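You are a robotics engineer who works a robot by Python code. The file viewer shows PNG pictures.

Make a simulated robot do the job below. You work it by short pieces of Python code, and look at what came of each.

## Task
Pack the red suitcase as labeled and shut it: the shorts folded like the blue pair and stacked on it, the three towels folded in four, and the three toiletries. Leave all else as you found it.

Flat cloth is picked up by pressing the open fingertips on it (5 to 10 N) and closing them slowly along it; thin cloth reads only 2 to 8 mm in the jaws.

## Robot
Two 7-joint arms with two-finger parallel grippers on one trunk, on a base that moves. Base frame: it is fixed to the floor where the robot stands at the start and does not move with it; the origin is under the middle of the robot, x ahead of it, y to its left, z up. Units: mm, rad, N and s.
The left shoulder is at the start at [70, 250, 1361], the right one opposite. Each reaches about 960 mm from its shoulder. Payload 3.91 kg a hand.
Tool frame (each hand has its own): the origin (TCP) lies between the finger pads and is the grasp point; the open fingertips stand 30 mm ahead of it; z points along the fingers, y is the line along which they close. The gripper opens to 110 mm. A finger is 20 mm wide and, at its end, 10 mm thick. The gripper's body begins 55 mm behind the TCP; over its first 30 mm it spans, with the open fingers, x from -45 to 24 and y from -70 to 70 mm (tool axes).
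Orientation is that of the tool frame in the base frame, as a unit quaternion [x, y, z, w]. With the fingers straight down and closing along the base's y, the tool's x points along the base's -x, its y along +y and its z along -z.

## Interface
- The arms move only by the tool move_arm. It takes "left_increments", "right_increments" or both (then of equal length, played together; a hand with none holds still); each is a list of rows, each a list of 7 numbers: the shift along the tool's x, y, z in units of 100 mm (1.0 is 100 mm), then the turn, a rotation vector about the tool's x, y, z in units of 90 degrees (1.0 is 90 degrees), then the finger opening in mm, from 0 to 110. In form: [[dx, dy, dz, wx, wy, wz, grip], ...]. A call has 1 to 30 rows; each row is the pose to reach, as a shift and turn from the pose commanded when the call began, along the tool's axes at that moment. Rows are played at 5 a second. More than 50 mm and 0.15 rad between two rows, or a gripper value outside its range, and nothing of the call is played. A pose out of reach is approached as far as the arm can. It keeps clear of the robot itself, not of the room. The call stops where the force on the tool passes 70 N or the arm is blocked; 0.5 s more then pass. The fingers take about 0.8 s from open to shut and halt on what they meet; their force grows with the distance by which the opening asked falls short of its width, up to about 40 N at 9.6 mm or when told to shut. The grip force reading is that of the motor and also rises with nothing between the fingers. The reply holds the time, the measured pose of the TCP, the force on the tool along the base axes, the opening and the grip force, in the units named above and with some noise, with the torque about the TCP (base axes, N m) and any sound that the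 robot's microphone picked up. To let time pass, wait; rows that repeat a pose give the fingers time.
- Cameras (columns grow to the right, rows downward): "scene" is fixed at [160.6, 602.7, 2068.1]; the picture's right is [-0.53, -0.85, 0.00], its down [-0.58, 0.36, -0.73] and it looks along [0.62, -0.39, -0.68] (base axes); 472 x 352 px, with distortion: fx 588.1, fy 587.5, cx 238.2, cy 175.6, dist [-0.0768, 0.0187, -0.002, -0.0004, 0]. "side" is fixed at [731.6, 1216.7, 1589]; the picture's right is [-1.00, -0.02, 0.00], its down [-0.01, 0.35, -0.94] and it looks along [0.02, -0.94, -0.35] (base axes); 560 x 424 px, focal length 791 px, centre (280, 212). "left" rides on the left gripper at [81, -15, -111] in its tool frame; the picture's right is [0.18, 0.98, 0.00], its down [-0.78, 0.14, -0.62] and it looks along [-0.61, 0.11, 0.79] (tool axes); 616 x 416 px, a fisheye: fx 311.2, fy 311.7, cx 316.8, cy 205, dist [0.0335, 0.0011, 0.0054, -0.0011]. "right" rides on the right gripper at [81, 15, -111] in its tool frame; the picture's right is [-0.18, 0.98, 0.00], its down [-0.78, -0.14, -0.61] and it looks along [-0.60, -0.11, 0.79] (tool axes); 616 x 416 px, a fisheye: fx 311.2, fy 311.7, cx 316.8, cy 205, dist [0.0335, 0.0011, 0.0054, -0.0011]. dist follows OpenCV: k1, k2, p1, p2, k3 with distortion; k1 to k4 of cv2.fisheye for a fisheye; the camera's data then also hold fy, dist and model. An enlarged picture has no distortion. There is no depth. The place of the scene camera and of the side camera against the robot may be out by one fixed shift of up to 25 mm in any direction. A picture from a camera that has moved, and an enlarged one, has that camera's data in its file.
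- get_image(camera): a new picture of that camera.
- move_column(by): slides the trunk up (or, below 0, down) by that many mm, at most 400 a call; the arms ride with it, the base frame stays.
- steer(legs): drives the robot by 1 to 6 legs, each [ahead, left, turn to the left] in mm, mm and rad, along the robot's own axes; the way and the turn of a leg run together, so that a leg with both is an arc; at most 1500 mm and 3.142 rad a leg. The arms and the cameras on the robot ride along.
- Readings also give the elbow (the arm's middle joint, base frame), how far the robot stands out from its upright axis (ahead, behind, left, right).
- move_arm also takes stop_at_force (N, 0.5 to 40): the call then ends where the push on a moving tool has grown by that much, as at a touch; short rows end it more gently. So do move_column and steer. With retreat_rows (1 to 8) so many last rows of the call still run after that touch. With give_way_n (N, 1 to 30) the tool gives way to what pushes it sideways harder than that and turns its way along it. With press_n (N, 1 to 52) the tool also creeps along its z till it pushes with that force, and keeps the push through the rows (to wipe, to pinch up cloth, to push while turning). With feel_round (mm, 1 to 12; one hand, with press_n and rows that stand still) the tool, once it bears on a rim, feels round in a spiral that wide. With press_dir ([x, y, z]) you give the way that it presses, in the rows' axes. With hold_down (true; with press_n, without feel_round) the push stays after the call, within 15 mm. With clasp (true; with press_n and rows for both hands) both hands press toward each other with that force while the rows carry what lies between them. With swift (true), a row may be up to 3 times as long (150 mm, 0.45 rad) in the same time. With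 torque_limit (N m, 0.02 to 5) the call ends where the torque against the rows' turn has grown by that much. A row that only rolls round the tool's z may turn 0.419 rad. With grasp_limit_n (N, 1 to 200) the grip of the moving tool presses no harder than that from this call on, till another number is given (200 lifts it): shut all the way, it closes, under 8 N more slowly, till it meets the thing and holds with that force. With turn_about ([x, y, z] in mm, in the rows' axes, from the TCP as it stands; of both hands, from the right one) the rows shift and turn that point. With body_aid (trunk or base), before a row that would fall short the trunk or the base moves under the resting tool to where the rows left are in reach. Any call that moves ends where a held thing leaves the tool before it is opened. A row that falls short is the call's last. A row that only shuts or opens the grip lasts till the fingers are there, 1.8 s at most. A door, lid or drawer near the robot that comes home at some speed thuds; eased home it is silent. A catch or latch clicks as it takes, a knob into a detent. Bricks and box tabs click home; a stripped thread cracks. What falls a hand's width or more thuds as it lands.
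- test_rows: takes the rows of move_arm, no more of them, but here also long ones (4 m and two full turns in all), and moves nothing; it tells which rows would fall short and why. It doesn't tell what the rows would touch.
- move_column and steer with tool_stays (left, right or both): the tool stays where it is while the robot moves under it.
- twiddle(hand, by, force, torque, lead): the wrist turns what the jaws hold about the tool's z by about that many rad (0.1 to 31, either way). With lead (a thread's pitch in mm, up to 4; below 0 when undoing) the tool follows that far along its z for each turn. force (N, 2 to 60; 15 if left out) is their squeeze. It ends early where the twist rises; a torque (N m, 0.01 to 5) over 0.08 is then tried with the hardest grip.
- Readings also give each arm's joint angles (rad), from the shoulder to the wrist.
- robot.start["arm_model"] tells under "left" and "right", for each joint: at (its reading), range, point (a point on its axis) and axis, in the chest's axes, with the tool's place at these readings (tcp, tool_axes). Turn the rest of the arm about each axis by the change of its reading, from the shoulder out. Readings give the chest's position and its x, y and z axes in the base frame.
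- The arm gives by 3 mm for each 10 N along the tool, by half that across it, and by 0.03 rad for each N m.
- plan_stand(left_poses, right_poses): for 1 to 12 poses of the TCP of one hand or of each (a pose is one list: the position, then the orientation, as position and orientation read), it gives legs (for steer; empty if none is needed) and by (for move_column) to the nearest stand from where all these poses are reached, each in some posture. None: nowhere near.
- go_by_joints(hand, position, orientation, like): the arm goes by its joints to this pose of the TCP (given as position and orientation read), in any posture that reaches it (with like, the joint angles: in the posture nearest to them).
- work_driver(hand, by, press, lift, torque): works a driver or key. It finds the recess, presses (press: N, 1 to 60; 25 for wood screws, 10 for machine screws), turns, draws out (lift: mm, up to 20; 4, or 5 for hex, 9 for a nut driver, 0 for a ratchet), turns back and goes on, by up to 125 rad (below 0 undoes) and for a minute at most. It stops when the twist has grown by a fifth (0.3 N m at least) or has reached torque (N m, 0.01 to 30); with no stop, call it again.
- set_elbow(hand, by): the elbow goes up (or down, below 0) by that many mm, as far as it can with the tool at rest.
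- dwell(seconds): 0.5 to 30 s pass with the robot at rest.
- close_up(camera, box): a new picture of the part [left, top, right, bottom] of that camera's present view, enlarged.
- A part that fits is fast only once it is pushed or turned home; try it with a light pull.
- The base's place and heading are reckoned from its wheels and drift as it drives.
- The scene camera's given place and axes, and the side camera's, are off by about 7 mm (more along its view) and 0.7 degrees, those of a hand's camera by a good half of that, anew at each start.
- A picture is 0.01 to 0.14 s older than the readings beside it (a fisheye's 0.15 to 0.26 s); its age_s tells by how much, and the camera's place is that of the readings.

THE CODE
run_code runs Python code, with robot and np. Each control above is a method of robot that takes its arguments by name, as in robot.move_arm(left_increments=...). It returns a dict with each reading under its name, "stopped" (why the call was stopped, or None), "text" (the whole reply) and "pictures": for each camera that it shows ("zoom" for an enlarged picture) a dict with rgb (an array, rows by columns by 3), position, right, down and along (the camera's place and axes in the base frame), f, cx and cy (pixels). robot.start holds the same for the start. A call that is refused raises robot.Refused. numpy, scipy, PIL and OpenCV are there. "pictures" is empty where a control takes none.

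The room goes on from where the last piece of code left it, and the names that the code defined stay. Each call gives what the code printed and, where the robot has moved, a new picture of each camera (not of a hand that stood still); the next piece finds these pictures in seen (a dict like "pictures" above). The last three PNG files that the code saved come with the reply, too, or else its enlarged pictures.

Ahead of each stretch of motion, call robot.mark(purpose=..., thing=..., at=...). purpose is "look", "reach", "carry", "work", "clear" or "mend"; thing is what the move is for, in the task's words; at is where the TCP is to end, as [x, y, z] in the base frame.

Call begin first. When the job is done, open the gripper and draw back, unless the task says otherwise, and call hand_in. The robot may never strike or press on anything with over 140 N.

Request:
begin()

```text
The code runs in /workdir/runs/start0.
time: 0.0
left_position: [554.7, 379.9, 1233.9]
left_orientation: [-0.004, 1.0, -0.003, 0.003]
left_wrist_force: [0.0, 0.0, 0.0]
left_ft_torque: [0.0, 0.0, 0.0]
left_grip_width: 110.1
left_gripper_force: 0.2
left_joint angles: [1.429, 1.11, -1.216, 1.836, 1.567, -1.798, 0.721]
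left_elbow: [263.9, 600.0, 1340.1]
right_position: [488.0, -108.8, 1251.8]
right_orientation: [-0.001, 1.0, 0.004, 0.003]
right_wrist_force: [0.0, 0.0, 0.0]
right_ft_torque: [0.0, 0.0, 0.0]
right_grip_width: 110.1
right_gripper_force: 0.0
right_joint angles: [2.538, 0.264, -2.513, 2.026, 2.41, -0.855, 0.96]
right_elbow: [304.0, -342.8, 1672.0]
trunk travel left (down, up): [-796.0, 144.0]
robot x, y, heading: [-1.9, -0.9, 0.002]
stands out: [610.0, 290.0, 680.0, 420.0]
chest position: [4.8, 1.5, 1360.6]
chest axes: [[1.0, 0.0, -0.0035], [0.0, 1.0, -0.0012], [0.0035, 0.0012, 1.0]]
at 0 s; pictures: scene, right, left, side
```

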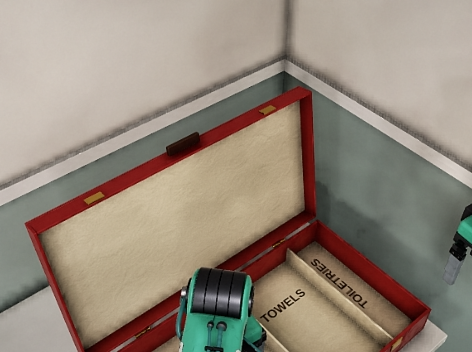

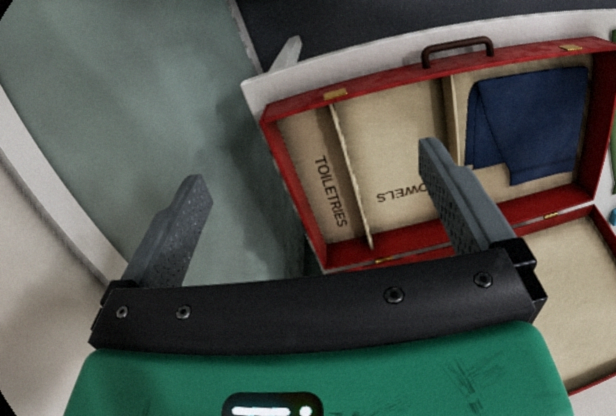

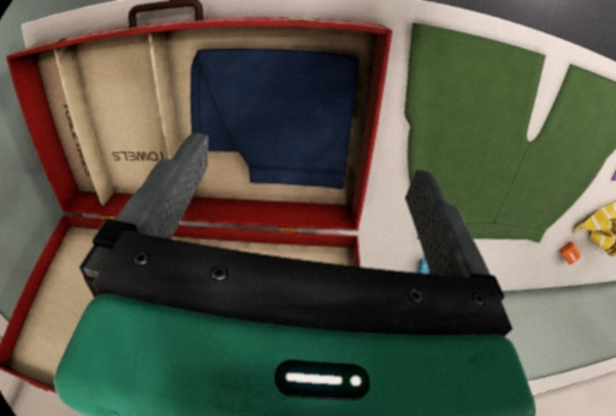

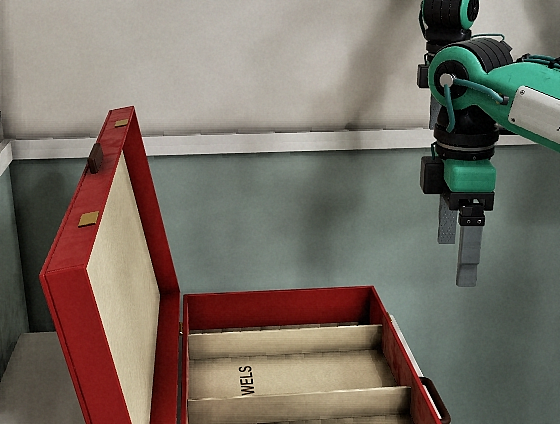

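```python
import numpy as np, cv2, json
from PIL import Image
print(robot.start.keys())
for k,v in robot.start.items():
    if k not in('pictures',): print(k, v)
for c,p in robot.start['pictures'].items():
    print(c, {k:(v if k!='rgb' else v.shape) for k,v in p.items()})
print([m for m in dir(robot) if not m.startswith('_')])
for c in ['left','right']:
    Image.fromarray(robot.start['pictures'][c]['rgb']).resize((1232,832),Image.LANCZOS).save(f'{c}0.png')
```

```text
dict_keys(['stopped', 'text', 'time', 'left_position', 'left_orientation', 'left_wrist_force', 'left_ft_torque', 'left_grip_width', 'left_gripper_force', 'left_joint angles', 'left_elbow', 'right_position', 'right_orientation', 'right_wrist_force', 'right_ft_torque', 'right_grip_width', 'right_gripper_force', 'right_joint angles', 'right_elbow', 'trunk travel left (down, up)', 'robot x, y, heading', 'stands out', 'chest position', 'chest axes', 'pictures', 'arm_model'])
stopped None
text time: 0.0
left_position: [554.7, 379.9, 1233.9]
left_orientation: [-0.004, 1.0, -0.003, 0.003]
left_wrist_force: [0.0, 0.0, 0.0]
left_ft_torque: [0.0, 0.0, 0.0]
left_grip_width: 110.1
left_gripper_force: 0.2
left_joint angles: [1.429, 1.11, -1.216, 1.836, 1.567, -1.798, 0.721]
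left_elbow: [263.9, 600.0, 1340.1]
right_position: [488.0, -108.8, 1251.8]
right_orientation: [-0.001, 1.0, 0.004, 0.003]
right_wrist_force: [0.0, 0.0, 0.0]
right_ft_torque: [0.0, 0.0, 0.0]
right_grip_width: 110.1
right_gripper_force: 0.0
right_joint angles: [2.538, 0.264, -2.513, 2.026, 2.41, -0.855, 0.96]
right_elbow: [304.0, -342.8, 1672.0]
trunk travel left (down, up): [-796.0, 144.0]
robot x, y, heading: [-1.9, -0.9, 0.002]
stands out: [610.0, 290.0, 680.0, 420.0]
chest position: [4.8, 1.5, 1360.6]
chest axes: [[1.0, 0.0, -0.0035], [0.0, 1.0, -0.0012], [0.0035, 0.0012, 1.0]]
time 0.0
left_position [554.7, 379.9, 1233.9]
left_orientation [-0.004, 1.0, -0.003, 0.003]
left_wrist_force [0.0, 0.0, 0.0]
left_ft_torque [0.0, 0.0, 0.0]
left_grip_width 110.1
left_gripper_force 0.2
left_joint angles [1.429, 1.11, -1.216, 1.836, 1.567, -1.798, 0.721]
left_elbow [263.9, 600.0, 1340.1]
right_position [488.0, -108.8, 1251.8]
right_orientation [-0.001, 1.0, 0.004, 0.003]
right_wrist_force [0.0, 0.0, 0.0]
right_ft_torque [0.0, 0.0, 0.0]
right_grip_width 110.1
right_gripper_force 0.0
right_joint angles [2.538, 0.264, -2.513, 2.026, 2.41, -0.855, 0.96]
right_elbow [304.0, -342.8, 1672.0]
trunk travel left (down, up) [-796.0, 144.0]
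robot x, y, heading [-1.9, -0.9, 0.002]
stands out [610.0, 290.0, 680.0, 420.0]
chest position [4.8, 1.5, 1360.6]
chest axes [[1.0, 0.0, -0.0035], [0.0, 1.0, -0.0012], [0.0035, 0.0012, 1.0]]
arm_model {'left': {'at': [1.4289, 1.10968, -1.21632, 1.83626, 1.56643, -1.79734, 0.72169], 'range': [[-1.15192, 2.96706], [-0.40143, 2.56563], [-2.56563, 2.56563], [0.03491, 2.51327], [-2.86234, 2.86234], [-2.00713, 2.00713], [-3.00197, 3.00197]], 'point': [[65.2, 172.8, 0.8], [65.2, 248.4, 0.9], [118.1, 355.9, -6.4], [259.1, 598.3, -18.7], [359.0, 537.9, 9.2], [543.5, 377.4, 68.4], [544.2, 377.2, 13.4]], 'axis': [[0.0, -1.0, -0.0012], [0.1379, -0.0012, 0.9904], [-0.4406, -0.8957, 0.0603], [0.1786, -0.1533, -0.9719], [-0.7333, 0.6379, -0.2354], [-0.6553, -0.7554, -0.0058], [-0.0121, 0.0029, 0.9999]], 'slides': [False, False, False, False, False, False, False], 'tcp': [545.8, 376.8, -121.6], 'tool_axes': [[-0.9999, -0.0071, -0.0121], [-0.007, 1.0, -0.003], [0.0121, -0.0029, -0.9999]]}, 'right': {'at': [2.53823, 0.26407, -2.51362, 2.02563, 2.4096, -0.85504, 0.96063], 'range': [[-1.15192, 2.96706], [-0.40143, 2.56563], [-2.56563, 2.56563], [0.03491, 2.51327], [-2.86234, 2.86234], [-2.00713, 2.00713], [-3.00197, 3.00197]], 'point': [[65.2, -176.0, 0.4], [65.2, -251.6, 0.3], [130.6, -283.0, 95.9], [298.3, -345.0, 312.3], [366.6, -270.8, 247.2], [476.9, -113.5, 84.7], [477.6, -113.1, 29.7]], 'axis': [[0.0, -1.0, -0.0012], [0.8255, 0.0007, -0.5645], [0.5449, -0.262, 0.7965], [-0.3658, 0.7805, 0.5069], [0.4385, 0.625, -0.6459], [0.8208, -0.5713, 0.0045], [0.0114, 0.0086, -0.9999]], 'slides': [False, False, False, False, False, False, False], 'tcp': [479.1, -111.9, -105.2], 'tool_axes': [[-0.9999, -0.0021, -0.0114], [-0.0022, 1.0, 0.0085], [0.0114, 0.0086, -0.9999]]}}
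scene {'position': array([ 160.6,  602.7, 2068.1]), 'right': array([-0.5335, -0.8458,  0.    ]), 'down': array([-0.5787,  0.365 , -0.7293]), 'along': array([ 0.6169, -0.3891, -0.6842]), 'f': 588.1, 'cx': 238.2, 'cy': 175.6, 'fy': 587.5, 'dist': array([-0.0768,  0.0187, -0.002 , -0.0004,  0.    ]), 'model': 'radial', 'age_s': 0.043, 'rgb': (352, 472, 3)}
right {'position': array([ 405.6,  -95.6, 1361.8]), 'right': array([0.1757, 0.9844, 0.0077]), 'down': array([ 0.7726, -0.1427,  0.6186]), 'along': array([ 0.6101, -0.1029, -0.7856]), 'f': 311.2, 'cx': 316.8, 'cy': 205.0, 'fy': 311.7, 'dist': array([ 0.0335,  0.0011,  0.0054, -0.0011]), 'model': 'fisheye', 'age_s': 0.23, 'rgb': (416, 616, 3)}
left {'position': array([ 473.1,  363.8, 1343.9]), 'right': array([-0.1853,  0.9827, -0.0057]), 'down': array([0.7706, 0.149 , 0.6197]), 'along': array([ 0.6098,  0.1105, -0.7849]), 'f': 311.2, 'cx': 316.8, 'cy': 205.0, 'fy': 311.7, 'dist': array([ 0.0335,  0.0011,  0.0054, -0.0011]), 'model': 'fisheye', 'age_s': 0.222, 'rgb': (416, 616, 3)}
side {'position': array([ 731.6, 1216.7, 1589. ]), 'right': array([-0.9997, -0.0237,  0.    ]), 'down': array([-0.0083,  0.3503, -0.9366]), 'along': array([ 0.0222, -0.9363, -0.3504]), 'f': 791.2, 'cx': 280.0, 'cy': 212.0, 'age_s': 0.065, 'rgb': (424, 560, 3)}
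['Refused', 'start']
at 0 s; pictures: left0.png, right0.png
```

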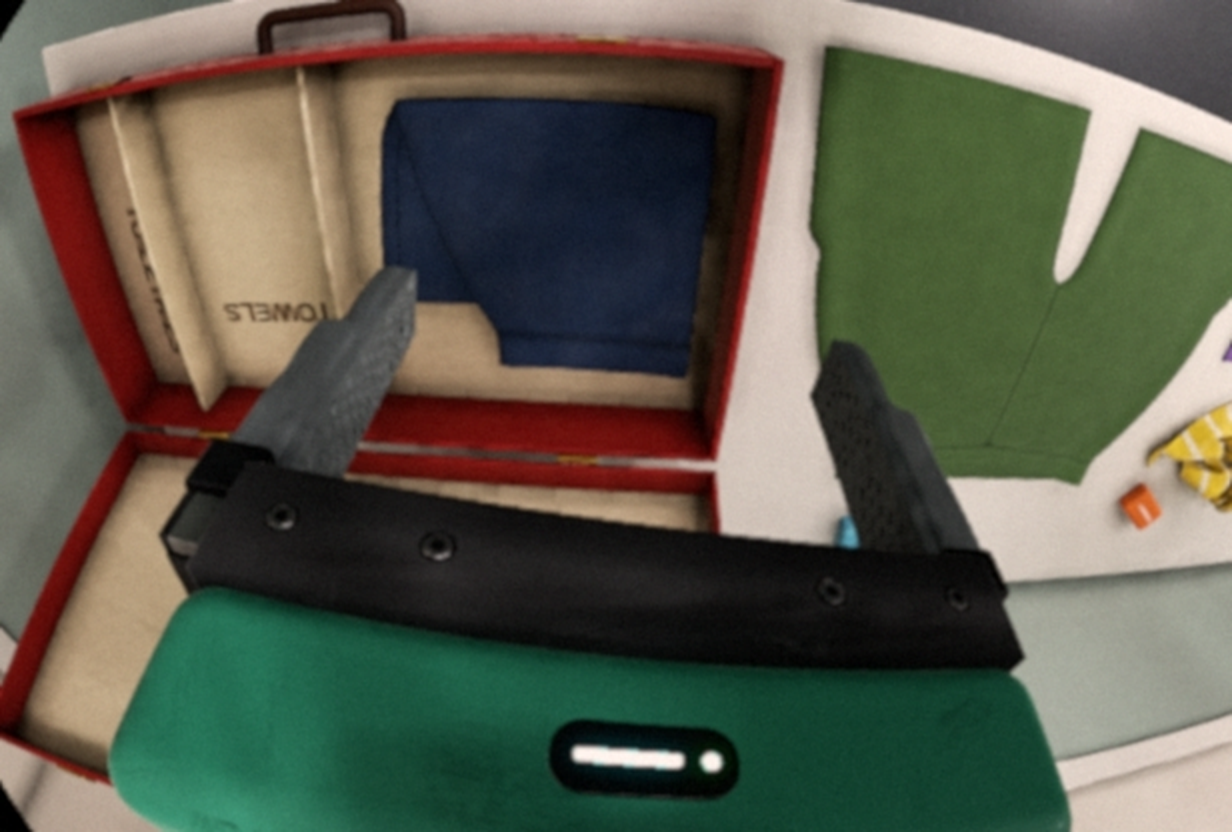

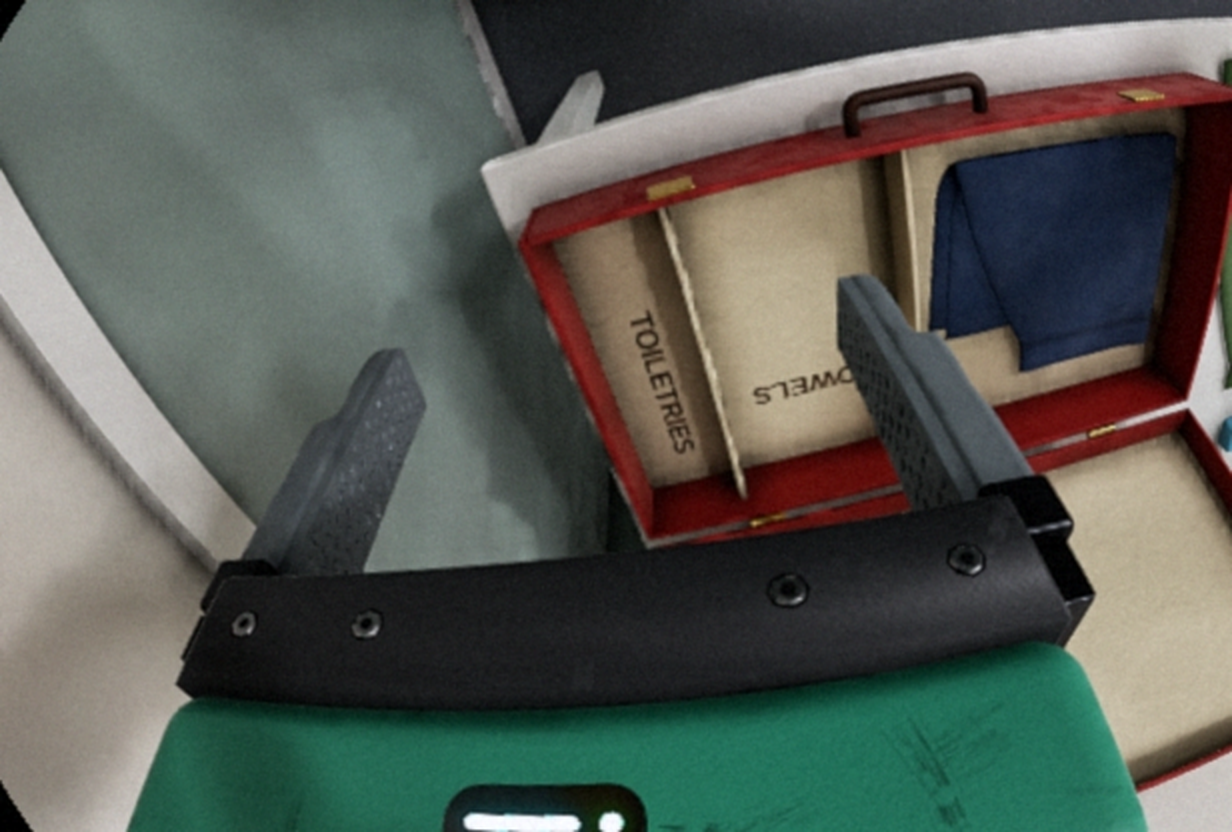

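```python
from scipy.spatial.transform import Rotation as R
def cam_R(p): return np.array([p['right'],p['down'],p['along']],float)
def project(p,P):
    P=np.asarray(P,float); sh=P.shape[:-1]; P=P.reshape(-1,3)
    c=(P-p['position'])@cam_R(p).T
    fx=p['f']; fy=p.get('fy',fx); m=p.get('model')
    if m=='fisheye':
        r=np.hypot(c[:,0],c[:,1]); th=np.arctan2(r,c[:,2]); k=p['dist']
        td=th*(1+k[0]*th**2+k[1]*th**4+k[2]*th**6+k[3]*th**8)
        s=td/np.maximum(r,1e-9); u=c[:,0]*s; v=c[:,1]*s
        u[th>1.5]=1e3
    else:
        z=np.where(c[:,2]>1,c[:,2],1e-3)
        u=c[:,0]/z; v=c[:,1]/z
        if m=='radial':
            k1,k2,p1,p2,k3=p['dist']; r2=np.minimum(u*u+v*v,2.0); d=1+k1*r2+k2*r2**2+k3*r2**3
            u,v=u*d+2*p1*u*v+p2*(r2+2*u*u), v*d+p1*(r2+2*v*v)+2*p2*u*v
    return np.stack([u*fx+p['cx'],v*fy+p['cy']],-1).reshape(sh+(2,))
def ray(p,uv):
    fx=p['f']; fy=p.get('fy',fx); m=p.get('model')
    K=np.array([[fx,0,p['cx']],[0,fy,p['cy']],[0,0,1.]])
    uv=np.array(uv,float).reshape(1,1,2)
    if m=='fisheye':
        x=(uv[0,0,0]-p['cx'])/fx; y=(uv[0,0,1]-p['cy'])/fy; td=np.hypot(x,y); th=td; k=p['dist']
        for _ in range(20): th=td/(1+k[0]*th**2+k[1]*th**4+k[2]*th**6+k[3]*th**8)
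        d=np.array([x/max(td,1e-9)*np.sin(th),y/max(td,1e-9)*np.sin(th),np.cos(th)])
    else:
        n=cv2.undistortPoints(uv,K,np.array(p['dist'],float) if m=='radial' else None)[0,0]; d=np.array([n[0],n[1],1])
    d=d@cam_R(p); return d/np.linalg.norm(d)
def onz(p,uv,z):
    d=ray(p,uv); o=np.array(p['position'],float); return o+d*(z-o[2])/d[2]
def tri(*obs):
    A=np.zeros((3,3)); b=np.zeros(3)
    for p,uv in obs:
        d=ray(p,uv); M=np.eye(3)-np.outer(d,d); A+=M; b+=M@p['position']
    X=np.linalg.solve(A,b)
    return X.round(1),[round(float(np.linalg.norm(np.cross(X-p['position'],ray(p,uv)))),1) for p,uv in obs]
def topview(p,z,xr,yr,s=1.0,name=None,grid=50):
    # up = +x, left = +y
    xs=np.arange(xr[1],xr[0],-1/s); ys=np.arange(yr[1],yr[0],-1/s)
    X,Y=np.meshgrid(xs,ys,indexing='ij'); uv=project(p,np.stack([X,Y,np.full_like(X,z)],-1)).astype(np.float32)
    im=cv2.remap(p['rgb'],uv[...,0],uv[...,1],cv2.INTER_CUBIC)
    if grid:
        ov=im.copy()
        for x in range(int(np.ceil(xr[0]/grid))*grid,int(xr[1]),grid):
            r=int((xr[1]-x)*s); cv2.line(ov,(0,r),(im.shape[1],r),(0,255,255),1)
        for y in range(int(np.ceil(yr[0]/grid))*grid,int(yr[1]),grid):
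            c=int((yr[1]-y)*s); cv2.line(ov,(c,0),(c,im.shape[0]),(0,255,255),1)
        im=cv2.addWeighted(ov,0.3,im,0.7,0)
        for x in range(int(np.ceil(xr[0]/grid))*grid,int(xr[1]),grid):
            cv2.putText(im,str(x),(2,int((xr[1]-x)*s)-2),cv2.FONT_HERSHEY_SIMPLEX,0.4,(255,0,255),1)
        for y in range(int(np.ceil(yr[0]/grid))*grid,int(yr[1]),grid):
            cv2.putText(im,str(y),(int((yr[1]-y)*s)+2,12),cv2.FONT_HERSHEY_SIMPLEX,0.4,(255,0,255),1)
    if name: Image.fromarray(im).save(name)
    return im
S0=robot.start['pictures']
L,Rr,SC,SD=S0['left'],S0['right'],S0['scene'],S0['side']
# suitcase corners
print('front right top',tri((L,(8,58)),(Rr,(262,121)),(SC,(431,310)),(SD,(373,286))))
print('front right top',tri((L,(8,58)),(Rr,(262,121))))
print('rear right top',tri((L,(64,211)),(Rr,(325,269)),(SC,(317,221)),(SD,(184,295))))
print('rear left top',tri((L,(358,228)),(Rr,(594,200))))
print('lid right top',tri((SC,(311,91)),(SD,(134,106))))
print('lid left top',tri((SC,(38,232)),(SD,(86,265))))
print('table corner',tri((L,(22,24)),(Rr,(241,83))))
print('blue c',tri((L,(357,58)),(Rr,(588,68))), tri((L,(251,182)),(Rr,(510,185))))
z1=robot.close_up(camera='left',box=[170,20,400,220])
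z2=robot.close_up(camera='left',box=[390,0,616,290])
z3=robot.close_up(camera='right',box=[440,30,616,210])
```

```text
front right top (array([ 583.9, -208.4,  893.7]), [8.8, 5.4, 5.2, 7.0])
front right top (array([ 591.6, -218.2,  878.4]), [2.7, 2.7])
rear right top (array([ 954.9, -161.9,  893.9]), [2.7, 9.4, 10.9, 6.0])
rear left top (array([862.2, 514.6, 904. ]), [5.4, 5.4])
lid right top (array([1021.3, -140.6, 1279. ]), [2.4, 2.4])
lid left top (array([ 932.8,  537.5, 1281.3]), [2.2, 2.2])
table corner (array([ 539.6, -259.2,  791.7]), [2.6, 2.6])
blue c (array([560.8, 442.1, 841.5]), [0.0, 0.0]) (array([843.8, 293.9, 826.1]), [1.3, 1.3])
at 0 s; pictures: 002_zoom.png, 003_zoom.png, 004_zoom.png
```

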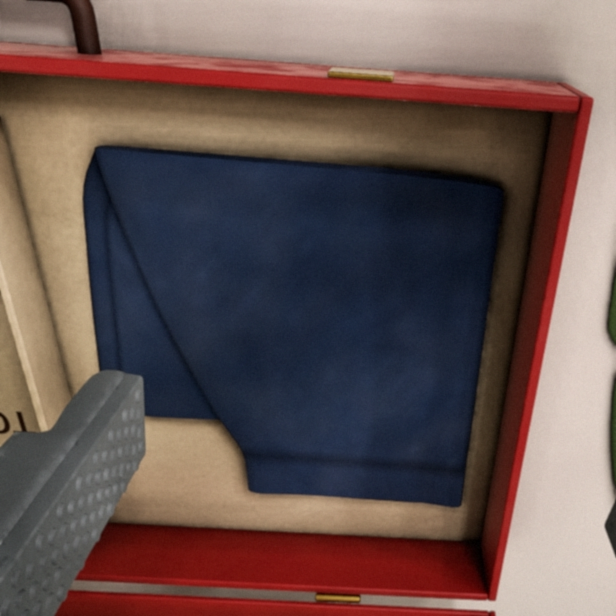

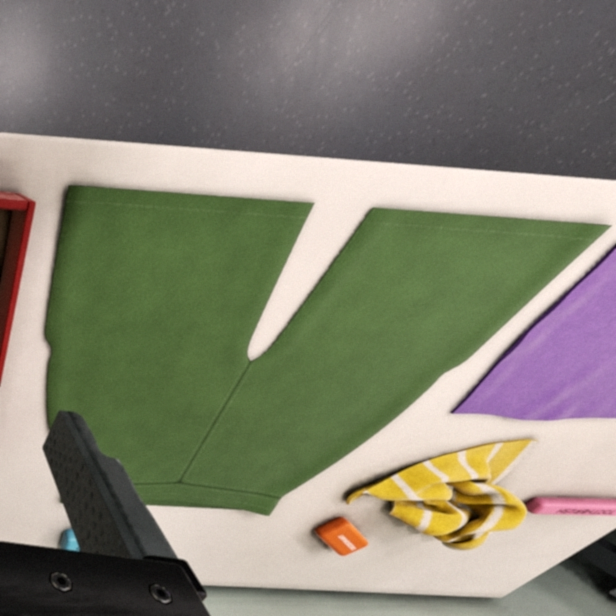

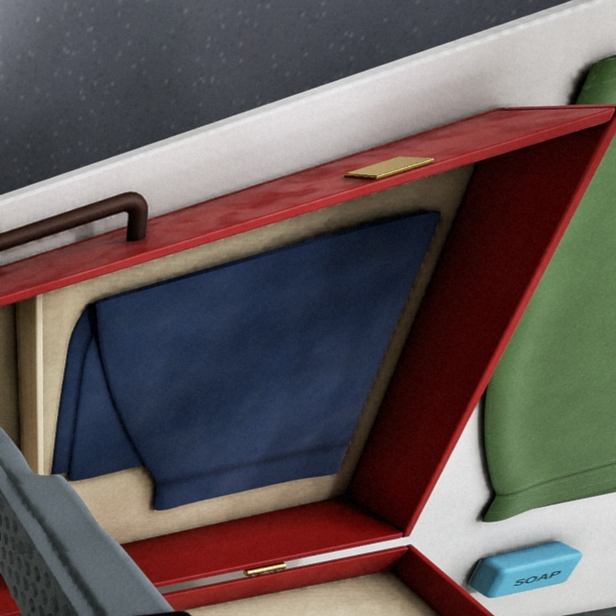

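```python
topview(L,800,(350,1300),(-300,1900),0.7,'a.png',100)
topview(Rr,800,(350,1300),(-400,1000),0.8,'b.png',100)
z4=robot.close_up(camera='left',box=[516,40,616,300])
Image.fromarray(z4['pictures']['zoom']['rgb']).save('c.png')
print({k:(v if k!='rgb' else v.shape) for k,v in z4['pictures']['zoom'].items()})
```

```text
{'position': array([ 473.1,  363.8, 1343.9]), 'right': array([-0.1853,  0.9827, -0.0057]), 'down': array([0.7706, 0.149 , 0.6197]), 'along': array([ 0.6098,  0.1105, -0.7849]), 'f': 478.6, 'cx': -234.4, 'cy': 403.3, 'age_s': 0.222, 'rgb': (616, 616, 3)}
at 0 s; pictures: a.png, b.png, c.png
```

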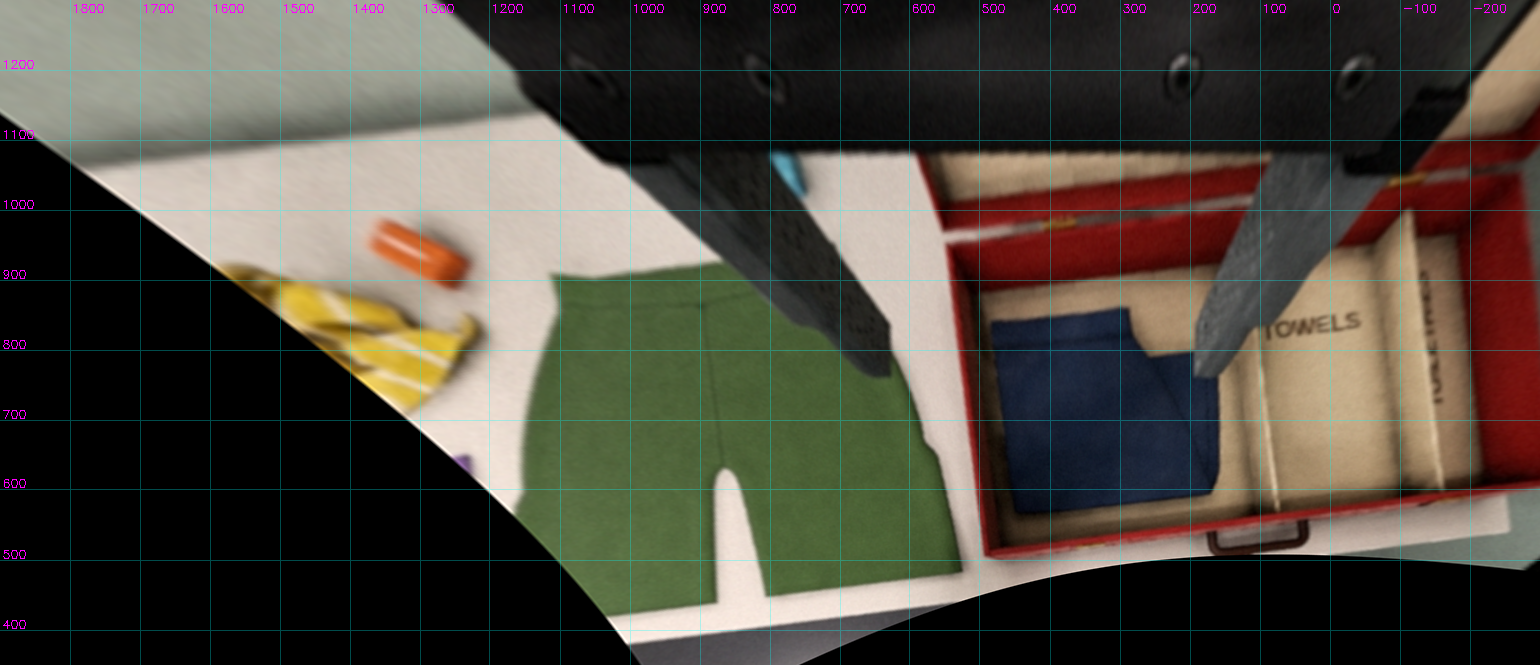

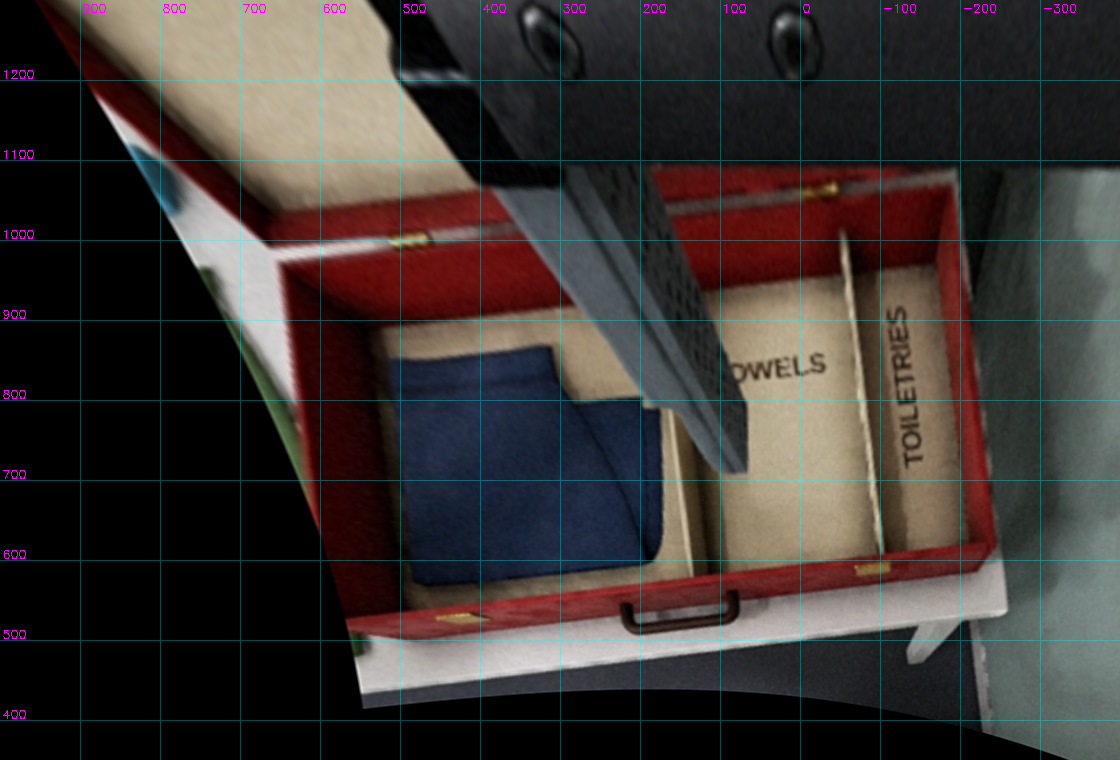

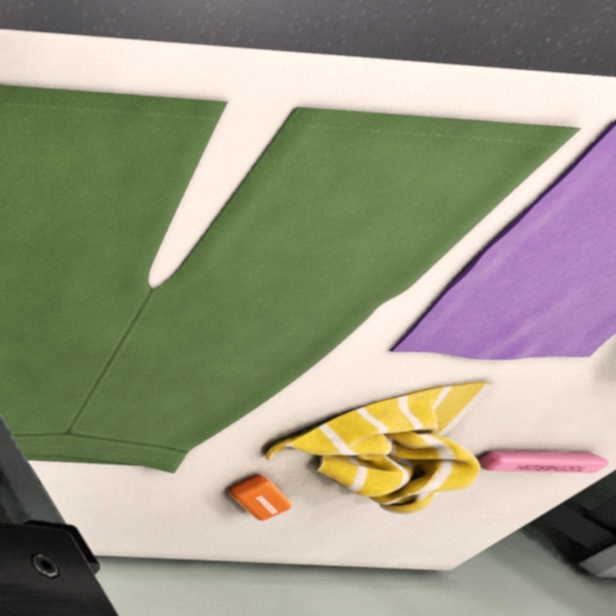

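```python
zs=[]
for i,b in enumerate([[580,60,616,330],[600,130,616,290]]):
    z=robot.close_up(camera='left',box=b)['pictures']['zoom']; zs.append(z)
    print({k:(v if k!='rgb' else v.shape) for k,v in z.items()})
    Image.fromarray(z['rgb']).save(f'z{i}.png')
topview(zs[0],815,(200,1200),(900,2300),0.9,'a.png',100)
```

```text
{'position': array([ 473.1,  363.8, 1343.9]), 'right': array([-0.1853,  0.9827, -0.0057]), 'down': array([0.7706, 0.149 , 0.6197]), 'along': array([ 0.6098,  0.1105, -0.7849]), 'f': 466.4, 'cx': -291.0, 'cy': 334.7, 'age_s': 0.222, 'rgb': (616, 616, 3)}
{'position': array([ 473.1,  363.8, 1343.9]), 'right': array([-0.1853,  0.9827, -0.0057]), 'down': array([0.7706, 0.149 , 0.6197]), 'along': array([ 0.6098,  0.1105, -0.7849]), 'f': 833.6, 'cx': -779.7, 'cy': 287.4, 'age_s': 0.222, 'rgb': (616, 616, 3)}
at 0 s; pictures: z0.png, z1.png, a.png
```

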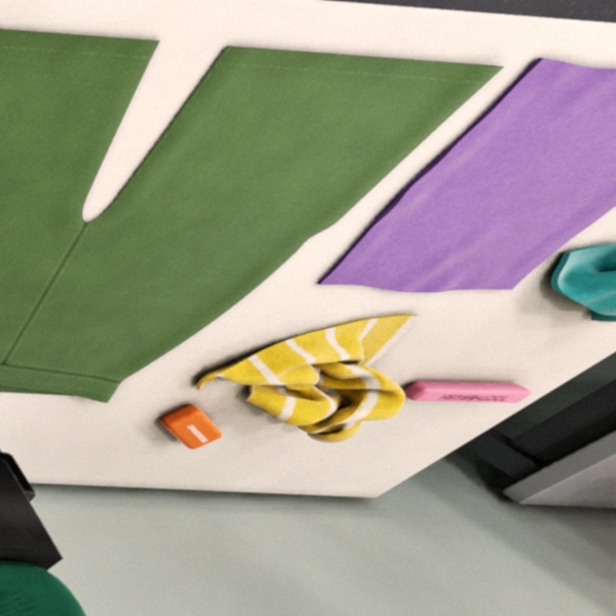

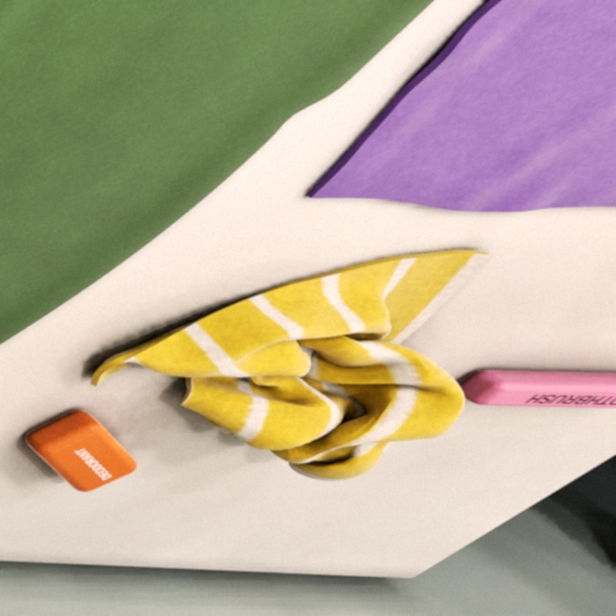

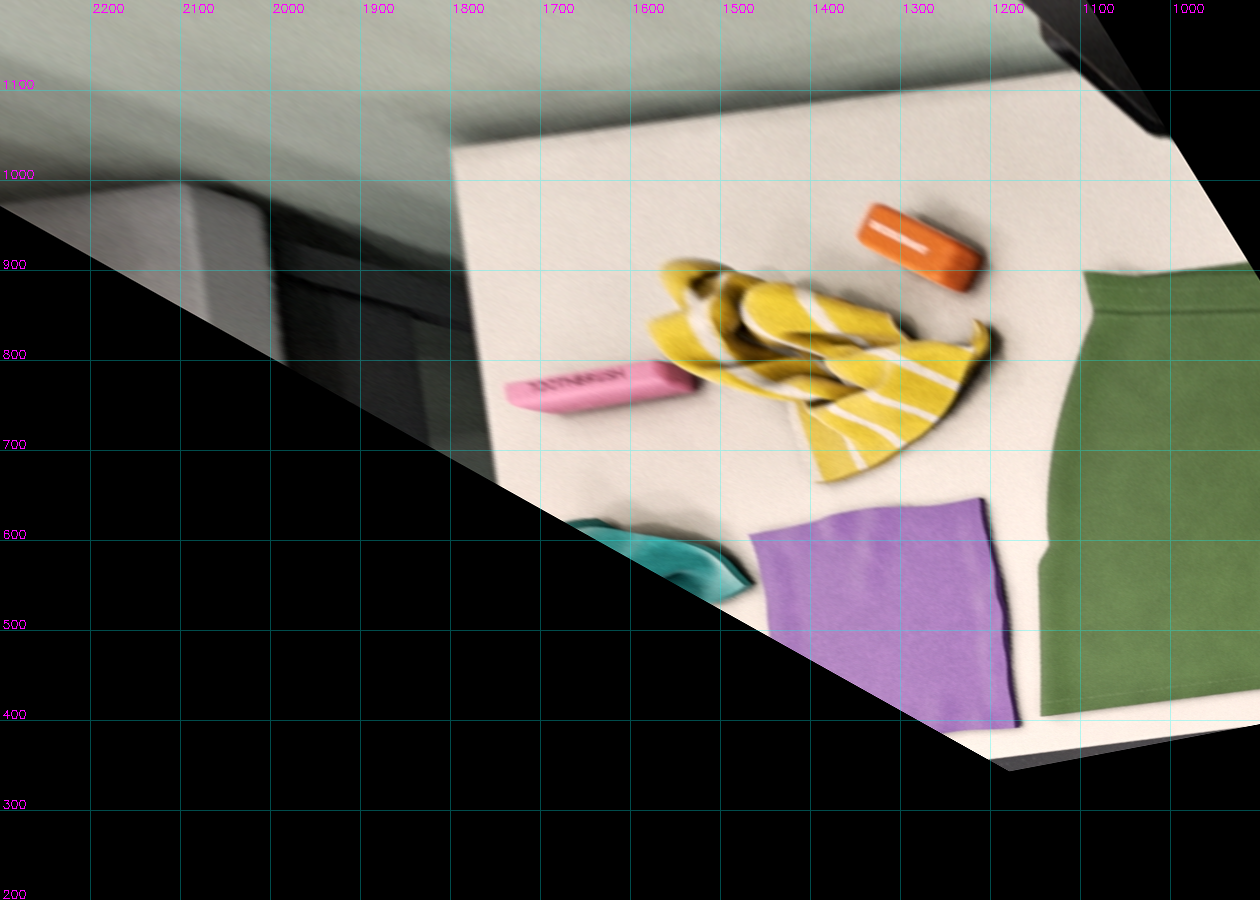

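```python
def zoom(cam,box,name=None):
    z=robot.close_up(camera=cam,box=[int(round(b)) for b in box])['pictures']['zoom']
    if name: Image.fromarray(z['rgb']).save(name)
    return z
za=zoom('left',[60,0,570,12],'a.png')
zb=zoom('left',[185,40,365,200])
im=zb['rgb'].astype(float); Image.fromarray(np.clip(255*(im/140)**0.8,0,255).astype(np.uint8)).resize((1000,1000),Image.LANCZOS).save('b.png')
zc=zoom('left',[606,0,616,330],'c.png')
```

```text
at 0 s; pictures: a.png, b.png, c.png
```

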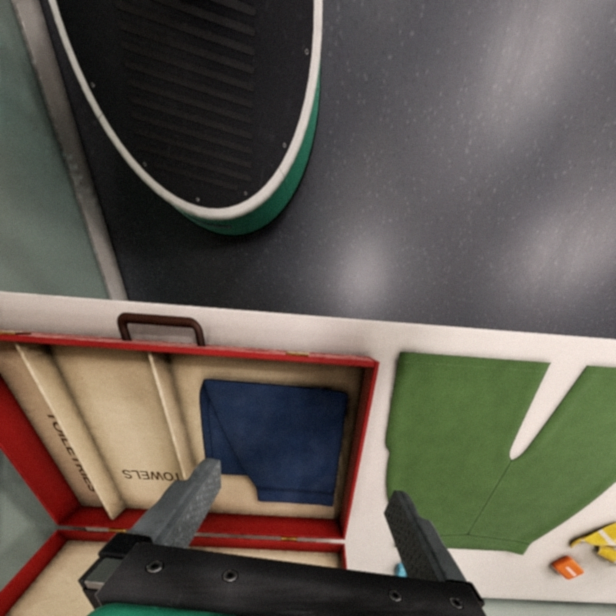

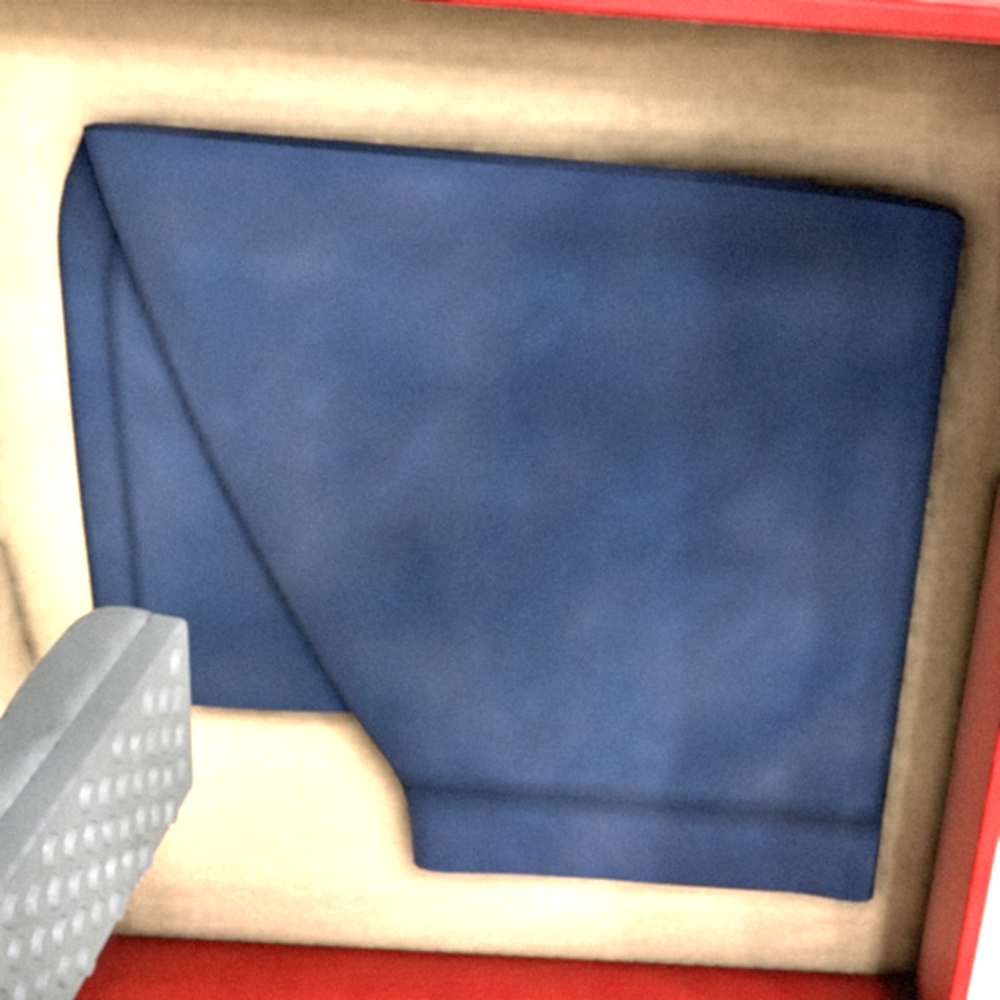

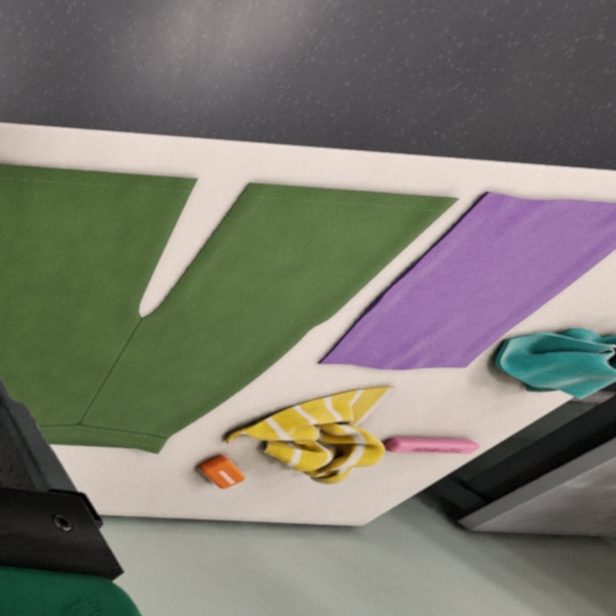

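```python
zl=zoom('left',[0,0,260,240],'a.png')
zr=zoom('right',[225,50,455,280],'b.png')
zr2=zoom('right',[440,0,616,240],'c.png')
```

```text
at 0 s; pictures: a.png, b.png, c.png
```

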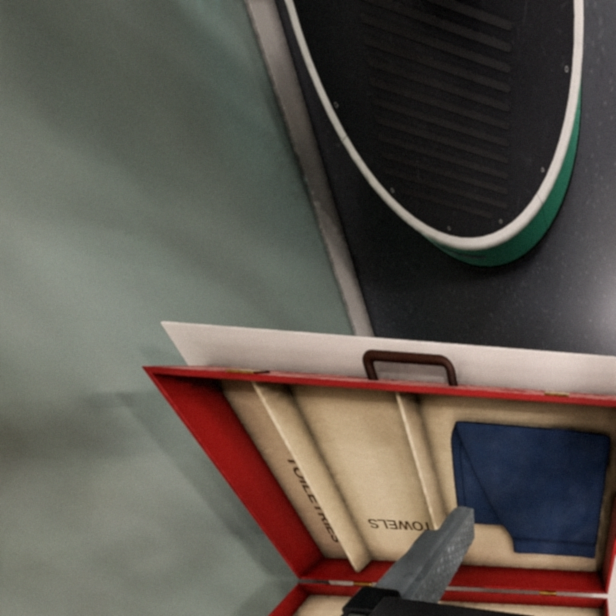

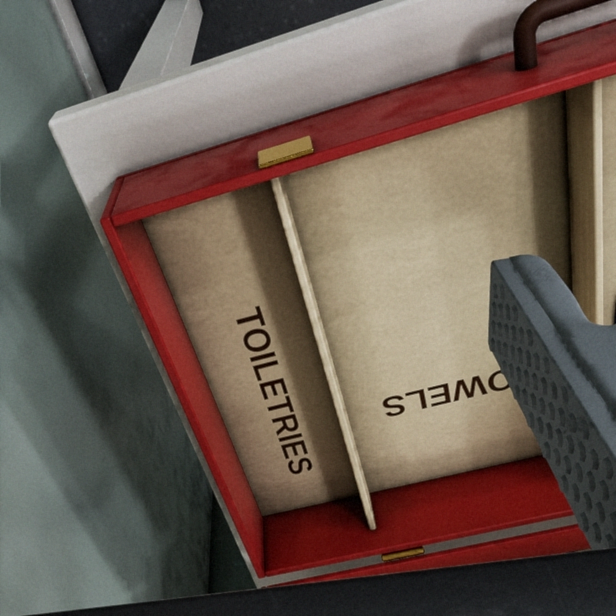

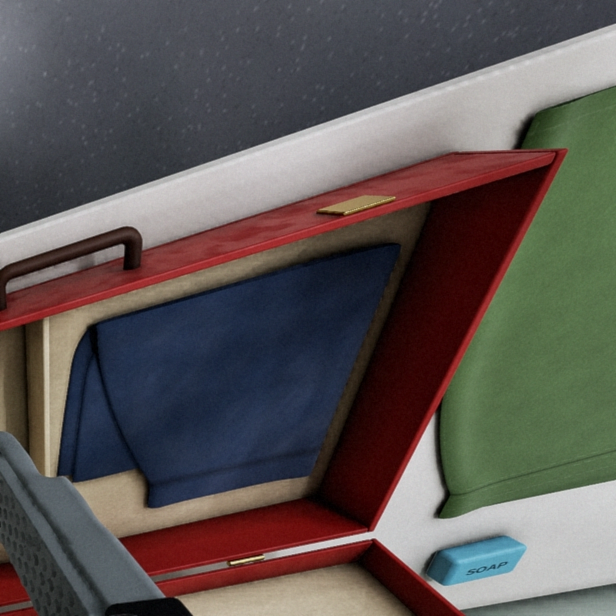

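```python
zq=z1['pictures']['zoom']; zg=z2['pictures']['zoom']
print('table corner',tri((zl,(161,322)),(zr,(49,124))))
print('case FR top',tri((zl,(143,367)),(zr,(101,221))))
print('case RR top',tri((zl,(299,578)),(zr,(260,577))))
print('case FL top',tri((zq,(592,98)),(zr2,(567,150))))
print('case RL top',tri((zq,(496,599)),(zr2,(373,530))))
print('floor RL',tri((zq,(481,541)),(zr2,(316,497))))
print('blue waist R',tri((zq,(249,491)),(zr2,(148,507))))
print('blue fold R',tri((zq,(96,148)),(zr2,(93,326))))
print('blue fold L',tri((zq,(502,187)),(zr2,(400,245))))
print('blue waist L',onz(zq,(461,505),830))
print('green hem R',tri((zg,(67,186)),(zr2,(535,114))))
print('S of towels',tri((zl,(369,523)),(zr,(385,408))))
print('div2 rear top',tri((zl,(359,571)),(zr,(373,528))))
print('div2 front top',tri((zl,(255,383)),(zr,(276,180))))
for zt in (800,810,820):
    a=onz(zl,(161,322),zt); b=onz(zg,(0,133),zt); c=onz(zg,(615,180),zt); print(a.round(),b.round(),c.round(),np.arctan2(-(c-a)[0],(c-a)[1]),np.arctan2(-(c-b)[0],(c-b)[1]))
print(onz(zs[0],(378,497),812))
```

```text
table corner (array([ 542.4, -260.3,  794.7]), [1.1, 1.1])
case FR top (array([ 589.2, -221.7,  880.9]), [0.9, 0.9])
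case RR top (array([ 966.7, -172.3,  886.1]), [2.5, 2.5])
case FL top (array([498.8, 471. , 899.8]), [1.1, 1.1])
case RL top (array([867.9, 518.8, 900.4]), [3.1, 3.1])
floor RL (array([865. , 510.6, 826.7]), [4.3, 4.3])
blue waist R (array([845.3, 292.9, 826.6]), [1.1, 1.1])
blue fold R (array([591.7, 178.9, 822.3]), [0.0, 0.0])
blue fold L (array([562.2, 445.2, 838. ]), [0.4, 0.4])
blue waist L [820.79376297 481.36060842 830.        ]
green hem R (array([482.5, 518.1, 823.8]), [2.0, 2.0])
S of towels (array([836.5, -30.3, 814.1]), [1.4, 1.4])
div2 rear top (array([945.4, -55.5, 859.6]), [2.9, 2.9])
div2 front top (array([587.8, -99.1, 859.9]), [1.4, 1.4])
[ 543. -255.  800.] [454. 437. 800.] [ 367. 1117.  800.] 0.12711282548052633 0.1271889719180754
[ 541. -243.  810.] [455. 436. 810.] [ 369. 1103.  810.] 0.12711282548052633 0.12718897191807546
[ 540. -232.  820.] [455. 435. 820.] [ 371. 1089.  820.] 0.1271128254805263 0.12718897191807543
[1036.99546771 1811.78044278  812.        ]
at 0 s; pictures: none, as the robot has not moved
```

```python
from scipy.optimize import least_squares
AM=robot.start['arm_model']
def fk(hand,q):
    m=AM[hand]; Rm=np.eye(3); t=np.zeros(3); pts=[]
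    for i in range(7):
        p=np.array(m['point'][i]); a=np.array(m['axis'][i]); a=a/np.linalg.norm(a)
        pts.append(Rm@p+t)
        d=q[i]-m['at'][i]; K=np.array([[0,-a[2],a[1]],[a[2],0,-a[0]],[-a[1],a[0],0]])
        Ri=np.eye(3)+np.sin(d)*K+(1-np.cos(d))*K@K
        t=Rm@(p-Ri@p)+t; Rm=Rm@Ri
    return Rm@np.array(m['tcp'])+t, Rm@np.array(m['tool_axes']).T, pts
for h in ('left','right'):
    p,Rm,pts=fk(h,AM[h]['at']); print(p,Rm.round(2))
    print([np.linalg.norm(pts[3]-pts[1]).round(),np.linalg.norm(pts[5]-pts[3]).round(),np.linalg.norm(p-pts[5]).round()])
    q=np.array(AM[h]['at']); ds=[]
    for e in (0.035,0.3,0.6,1.0,1.5,2.0,2.5):
        q[3]=e; pts=fk(h,q)[2]; ds.append(np.linalg.norm(pts[5]-pts[1]).round())
    print(ds)
def ik(hand,p,Rm,q0,w=0.02):
    rg=np.array(AM[hand]['range']); q0=np.clip(q0,rg[:,0]+0.03,rg[:,1]-0.03)
    def f(q):
        pp,RR,_=fk(hand,q)
        return np.r_[(pp-p)/100,R.from_matrix(RR@Rm.T).as_rotvec()*2,w*(q-q0)]
    s=least_squares(f,q0,bounds=(rg[:,0]+0.02,rg[:,1]-0.02),max_nfev=60)
    r=f(s.x); return s.x,np.linalg.norm(r[:3])*100,np.linalg.norm(r[3:6])/2
TH=0.127
def T2B(u,v,z=0): return np.array([u*np.cos(TH)-v*np.sin(TH),u*np.sin(TH)+v*np.cos(TH),z])
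def B2T(P):
    P=np.asarray(P,float); return np.array([P[0]*np.cos(TH)+P[1]*np.sin(TH),-P[0]*np.sin(TH)+P[1]*np.cos(TH),P[2] if len(P)>2 else 0])
for n,uv in dict(hemR=(67,186),hemRi=(313,203),hemLi=(372,208),hemL=(609,225),crotch=(250,360),waistL=(270,515),waistC=(175,506),notchL=(440,377),notchR=(48,345),purp=(450,413)).items():
    print(n,B2T(onz(zg,uv,815)).round())
print('waistR',B2T(onz(zr2,(440,517),812)).round(), 'soap',B2T(onz(zr2,(478,560),830)).round())
```

```text
[ 545.8  376.8 -121.6] [[-1.   -0.01  0.01]
 [-0.01  1.   -0.  ]
 [-0.01 -0.   -1.  ]]
[np.float64(401.0), np.float64(370.0), np.float64(190.0)]
[np.float64(771.0), np.float64(767.0), np.float64(747.0), np.float64(695.0), np.float64(591.0), np.float64(450.0), np.float64(282.0)]
[ 479.1 -111.9 -105.2] [[-1.   -0.    0.01]
 [-0.    1.    0.01]
 [-0.01  0.01 -1.  ]]
[np.float64(401.0), np.float64(371.0), np.float64(190.0)]
[np.float64(771.0), np.float64(767.0), np.float64(747.0), np.float64(695.0), np.float64(591.0), np.float64(450.0), np.float64(282.0)]
hemR [547. 455. 815.]
hemRi [546. 732. 815.]
hemLi [547. 800. 815.]
hemL [ 546. 1081.  815.]
crotch [731. 766. 815.]
waistL [1029.  976.  815.]
waistC [1018.  789.  815.]
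notchL [ 739. 1051.  815.]
notchR [727. 479. 815.]
purp [ 796. 1117.  815.]
waistR [1037.  595.  812.] soap [1128.  664.  830.]
at 0 s; pictures: none, as the robot has not moved
```

```python
from scipy.spatial.transform import Slerp
from scipy.interpolate import PchipInterpolator, CubicSpline
ST=dict(robot.start)
def upd(r):
    for k,v in r.items():
        if k!='pictures': ST[k]=v
    return r
def pose(h): return np.array(ST[h+'_position'],float), R.from_quat(ST[h+'_orientation'])
RD=R.from_quat([0,1,0,0])
def Rz(a): return R.from_rotvec([0,0,a])
def ori(yaw=0,fwd=0,side=0):
    """tool orientation in table frame terms (deg): yaw about vertical; fwd: fingers point ahead (about closing axis); side: fingers point to the tool's +y"""
    return Rz(TH+np.radians(yaw))*R.from_rotvec([np.radians(side),0,0])*R.from_rotvec([0,-np.radians(fwd),0])*RD
def torow(h,p,r,g,ref=None):
    p0,r0=ref if ref else pose(h)
    return [float(x) for x in np.r_[r0.inv().apply(np.asarray(p,float)-p0)/100,(r0.inv()*r).as_rotvec()/(np.pi/2),g]]
print(ori(0,20,0).apply([0,0,1]),ori(0,0,20).apply([0,0,1]))
def emu(stand,dz):
    # map of base-frame poses as if the robot stood at stand=(u,v,heading deg in table frame), trunk dz
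    ps=T2B(stand[0],stand[1]); a=TH+np.radians(stand[2]); x,y,hd=ST['robot x, y, heading']
    def f(p,r): return Rz(hd-a).apply(np.asarray(p)-ps)+[x,y,-dz], Rz(hd-a)*r
    return f
ZT=812
def foldposes(n=7):
    Ls=[];Rs=[]
    for t in np.linspace(0,np.pi,n):
        o=ori(0,15+15*t/np.pi,0); tip=T2B(1003,768+182*np.cos(t),ZT+150*np.sin(t)); Ls.append((tip-o.apply([0,0,30]),o))
        o=ori(0,0,0); tip=T2B(575,768+288*np.cos(t),ZT+200*np.sin(t)); Rs.append((tip-o.apply([0,0,30]),o))
    return Ls,Rs
Ls,Rs=foldposes()
for stand,dz in [((200,890,-25),-80),((200,890,-25),0),((200,950,-35),-80)]:
    f=emu(stand,dz)
    lr=[torow('left',*f(p+[0,0,150],o),50) for p,o in Ls[:1]]+[torow('left',*f(p,o),50) for p,o in Ls]
    rr=[torow('right',*f(p+[0,0,100],o),50) for p,o in Rs[:1]]+[torow('right',*f(p,o),50) for p,o in Rs]
    try: print(stand,dz,robot.test_rows(left_increments=lr,right_increments=rr)['text'])
    except robot.Refused as e: print('ref',e)
```

```text
[ 0.33926563  0.04331989 -0.93969262] [-0.04331989  0.33926563 -0.93969262]
(200, 890, -25) -80 right hand would fall short: row 1, 2, 3 (row 1: the arm would meet the robot's body; short by 48.0 mm and 0.035 rad; another posture of the arm reaches the last pose; with body_aid the robot looks for a place from which the rows are in reach)
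(200, 890, -25) 0 left hand would fall short: row 8 (row 8: the arm is stretched; short by 62.0 mm and 0.035 rad; the last pose is in reach with the trunk moved by -100.0 mm; with body_aid the robot looks for a place from which the rows are in reach)
right hand would fall short: row 1, 2, 3 (row 1: the arm would meet the robot's body; short by 68.0 mm and 0.052 rad; another posture of the arm reaches the last pose; with body_aid the robot looks for a place from which the rows are in reach)
(200, 950, -35) -80 right hand would fall short: row 1, 2, 3 (row 1: the arm would meet the robot's body; short by 51.0 mm and 0.052 rad; another posture of the arm reaches the last pose; with body_aid the robot looks for a place from which the rows are in reach)
at 0 s; pictures: scene, side
```

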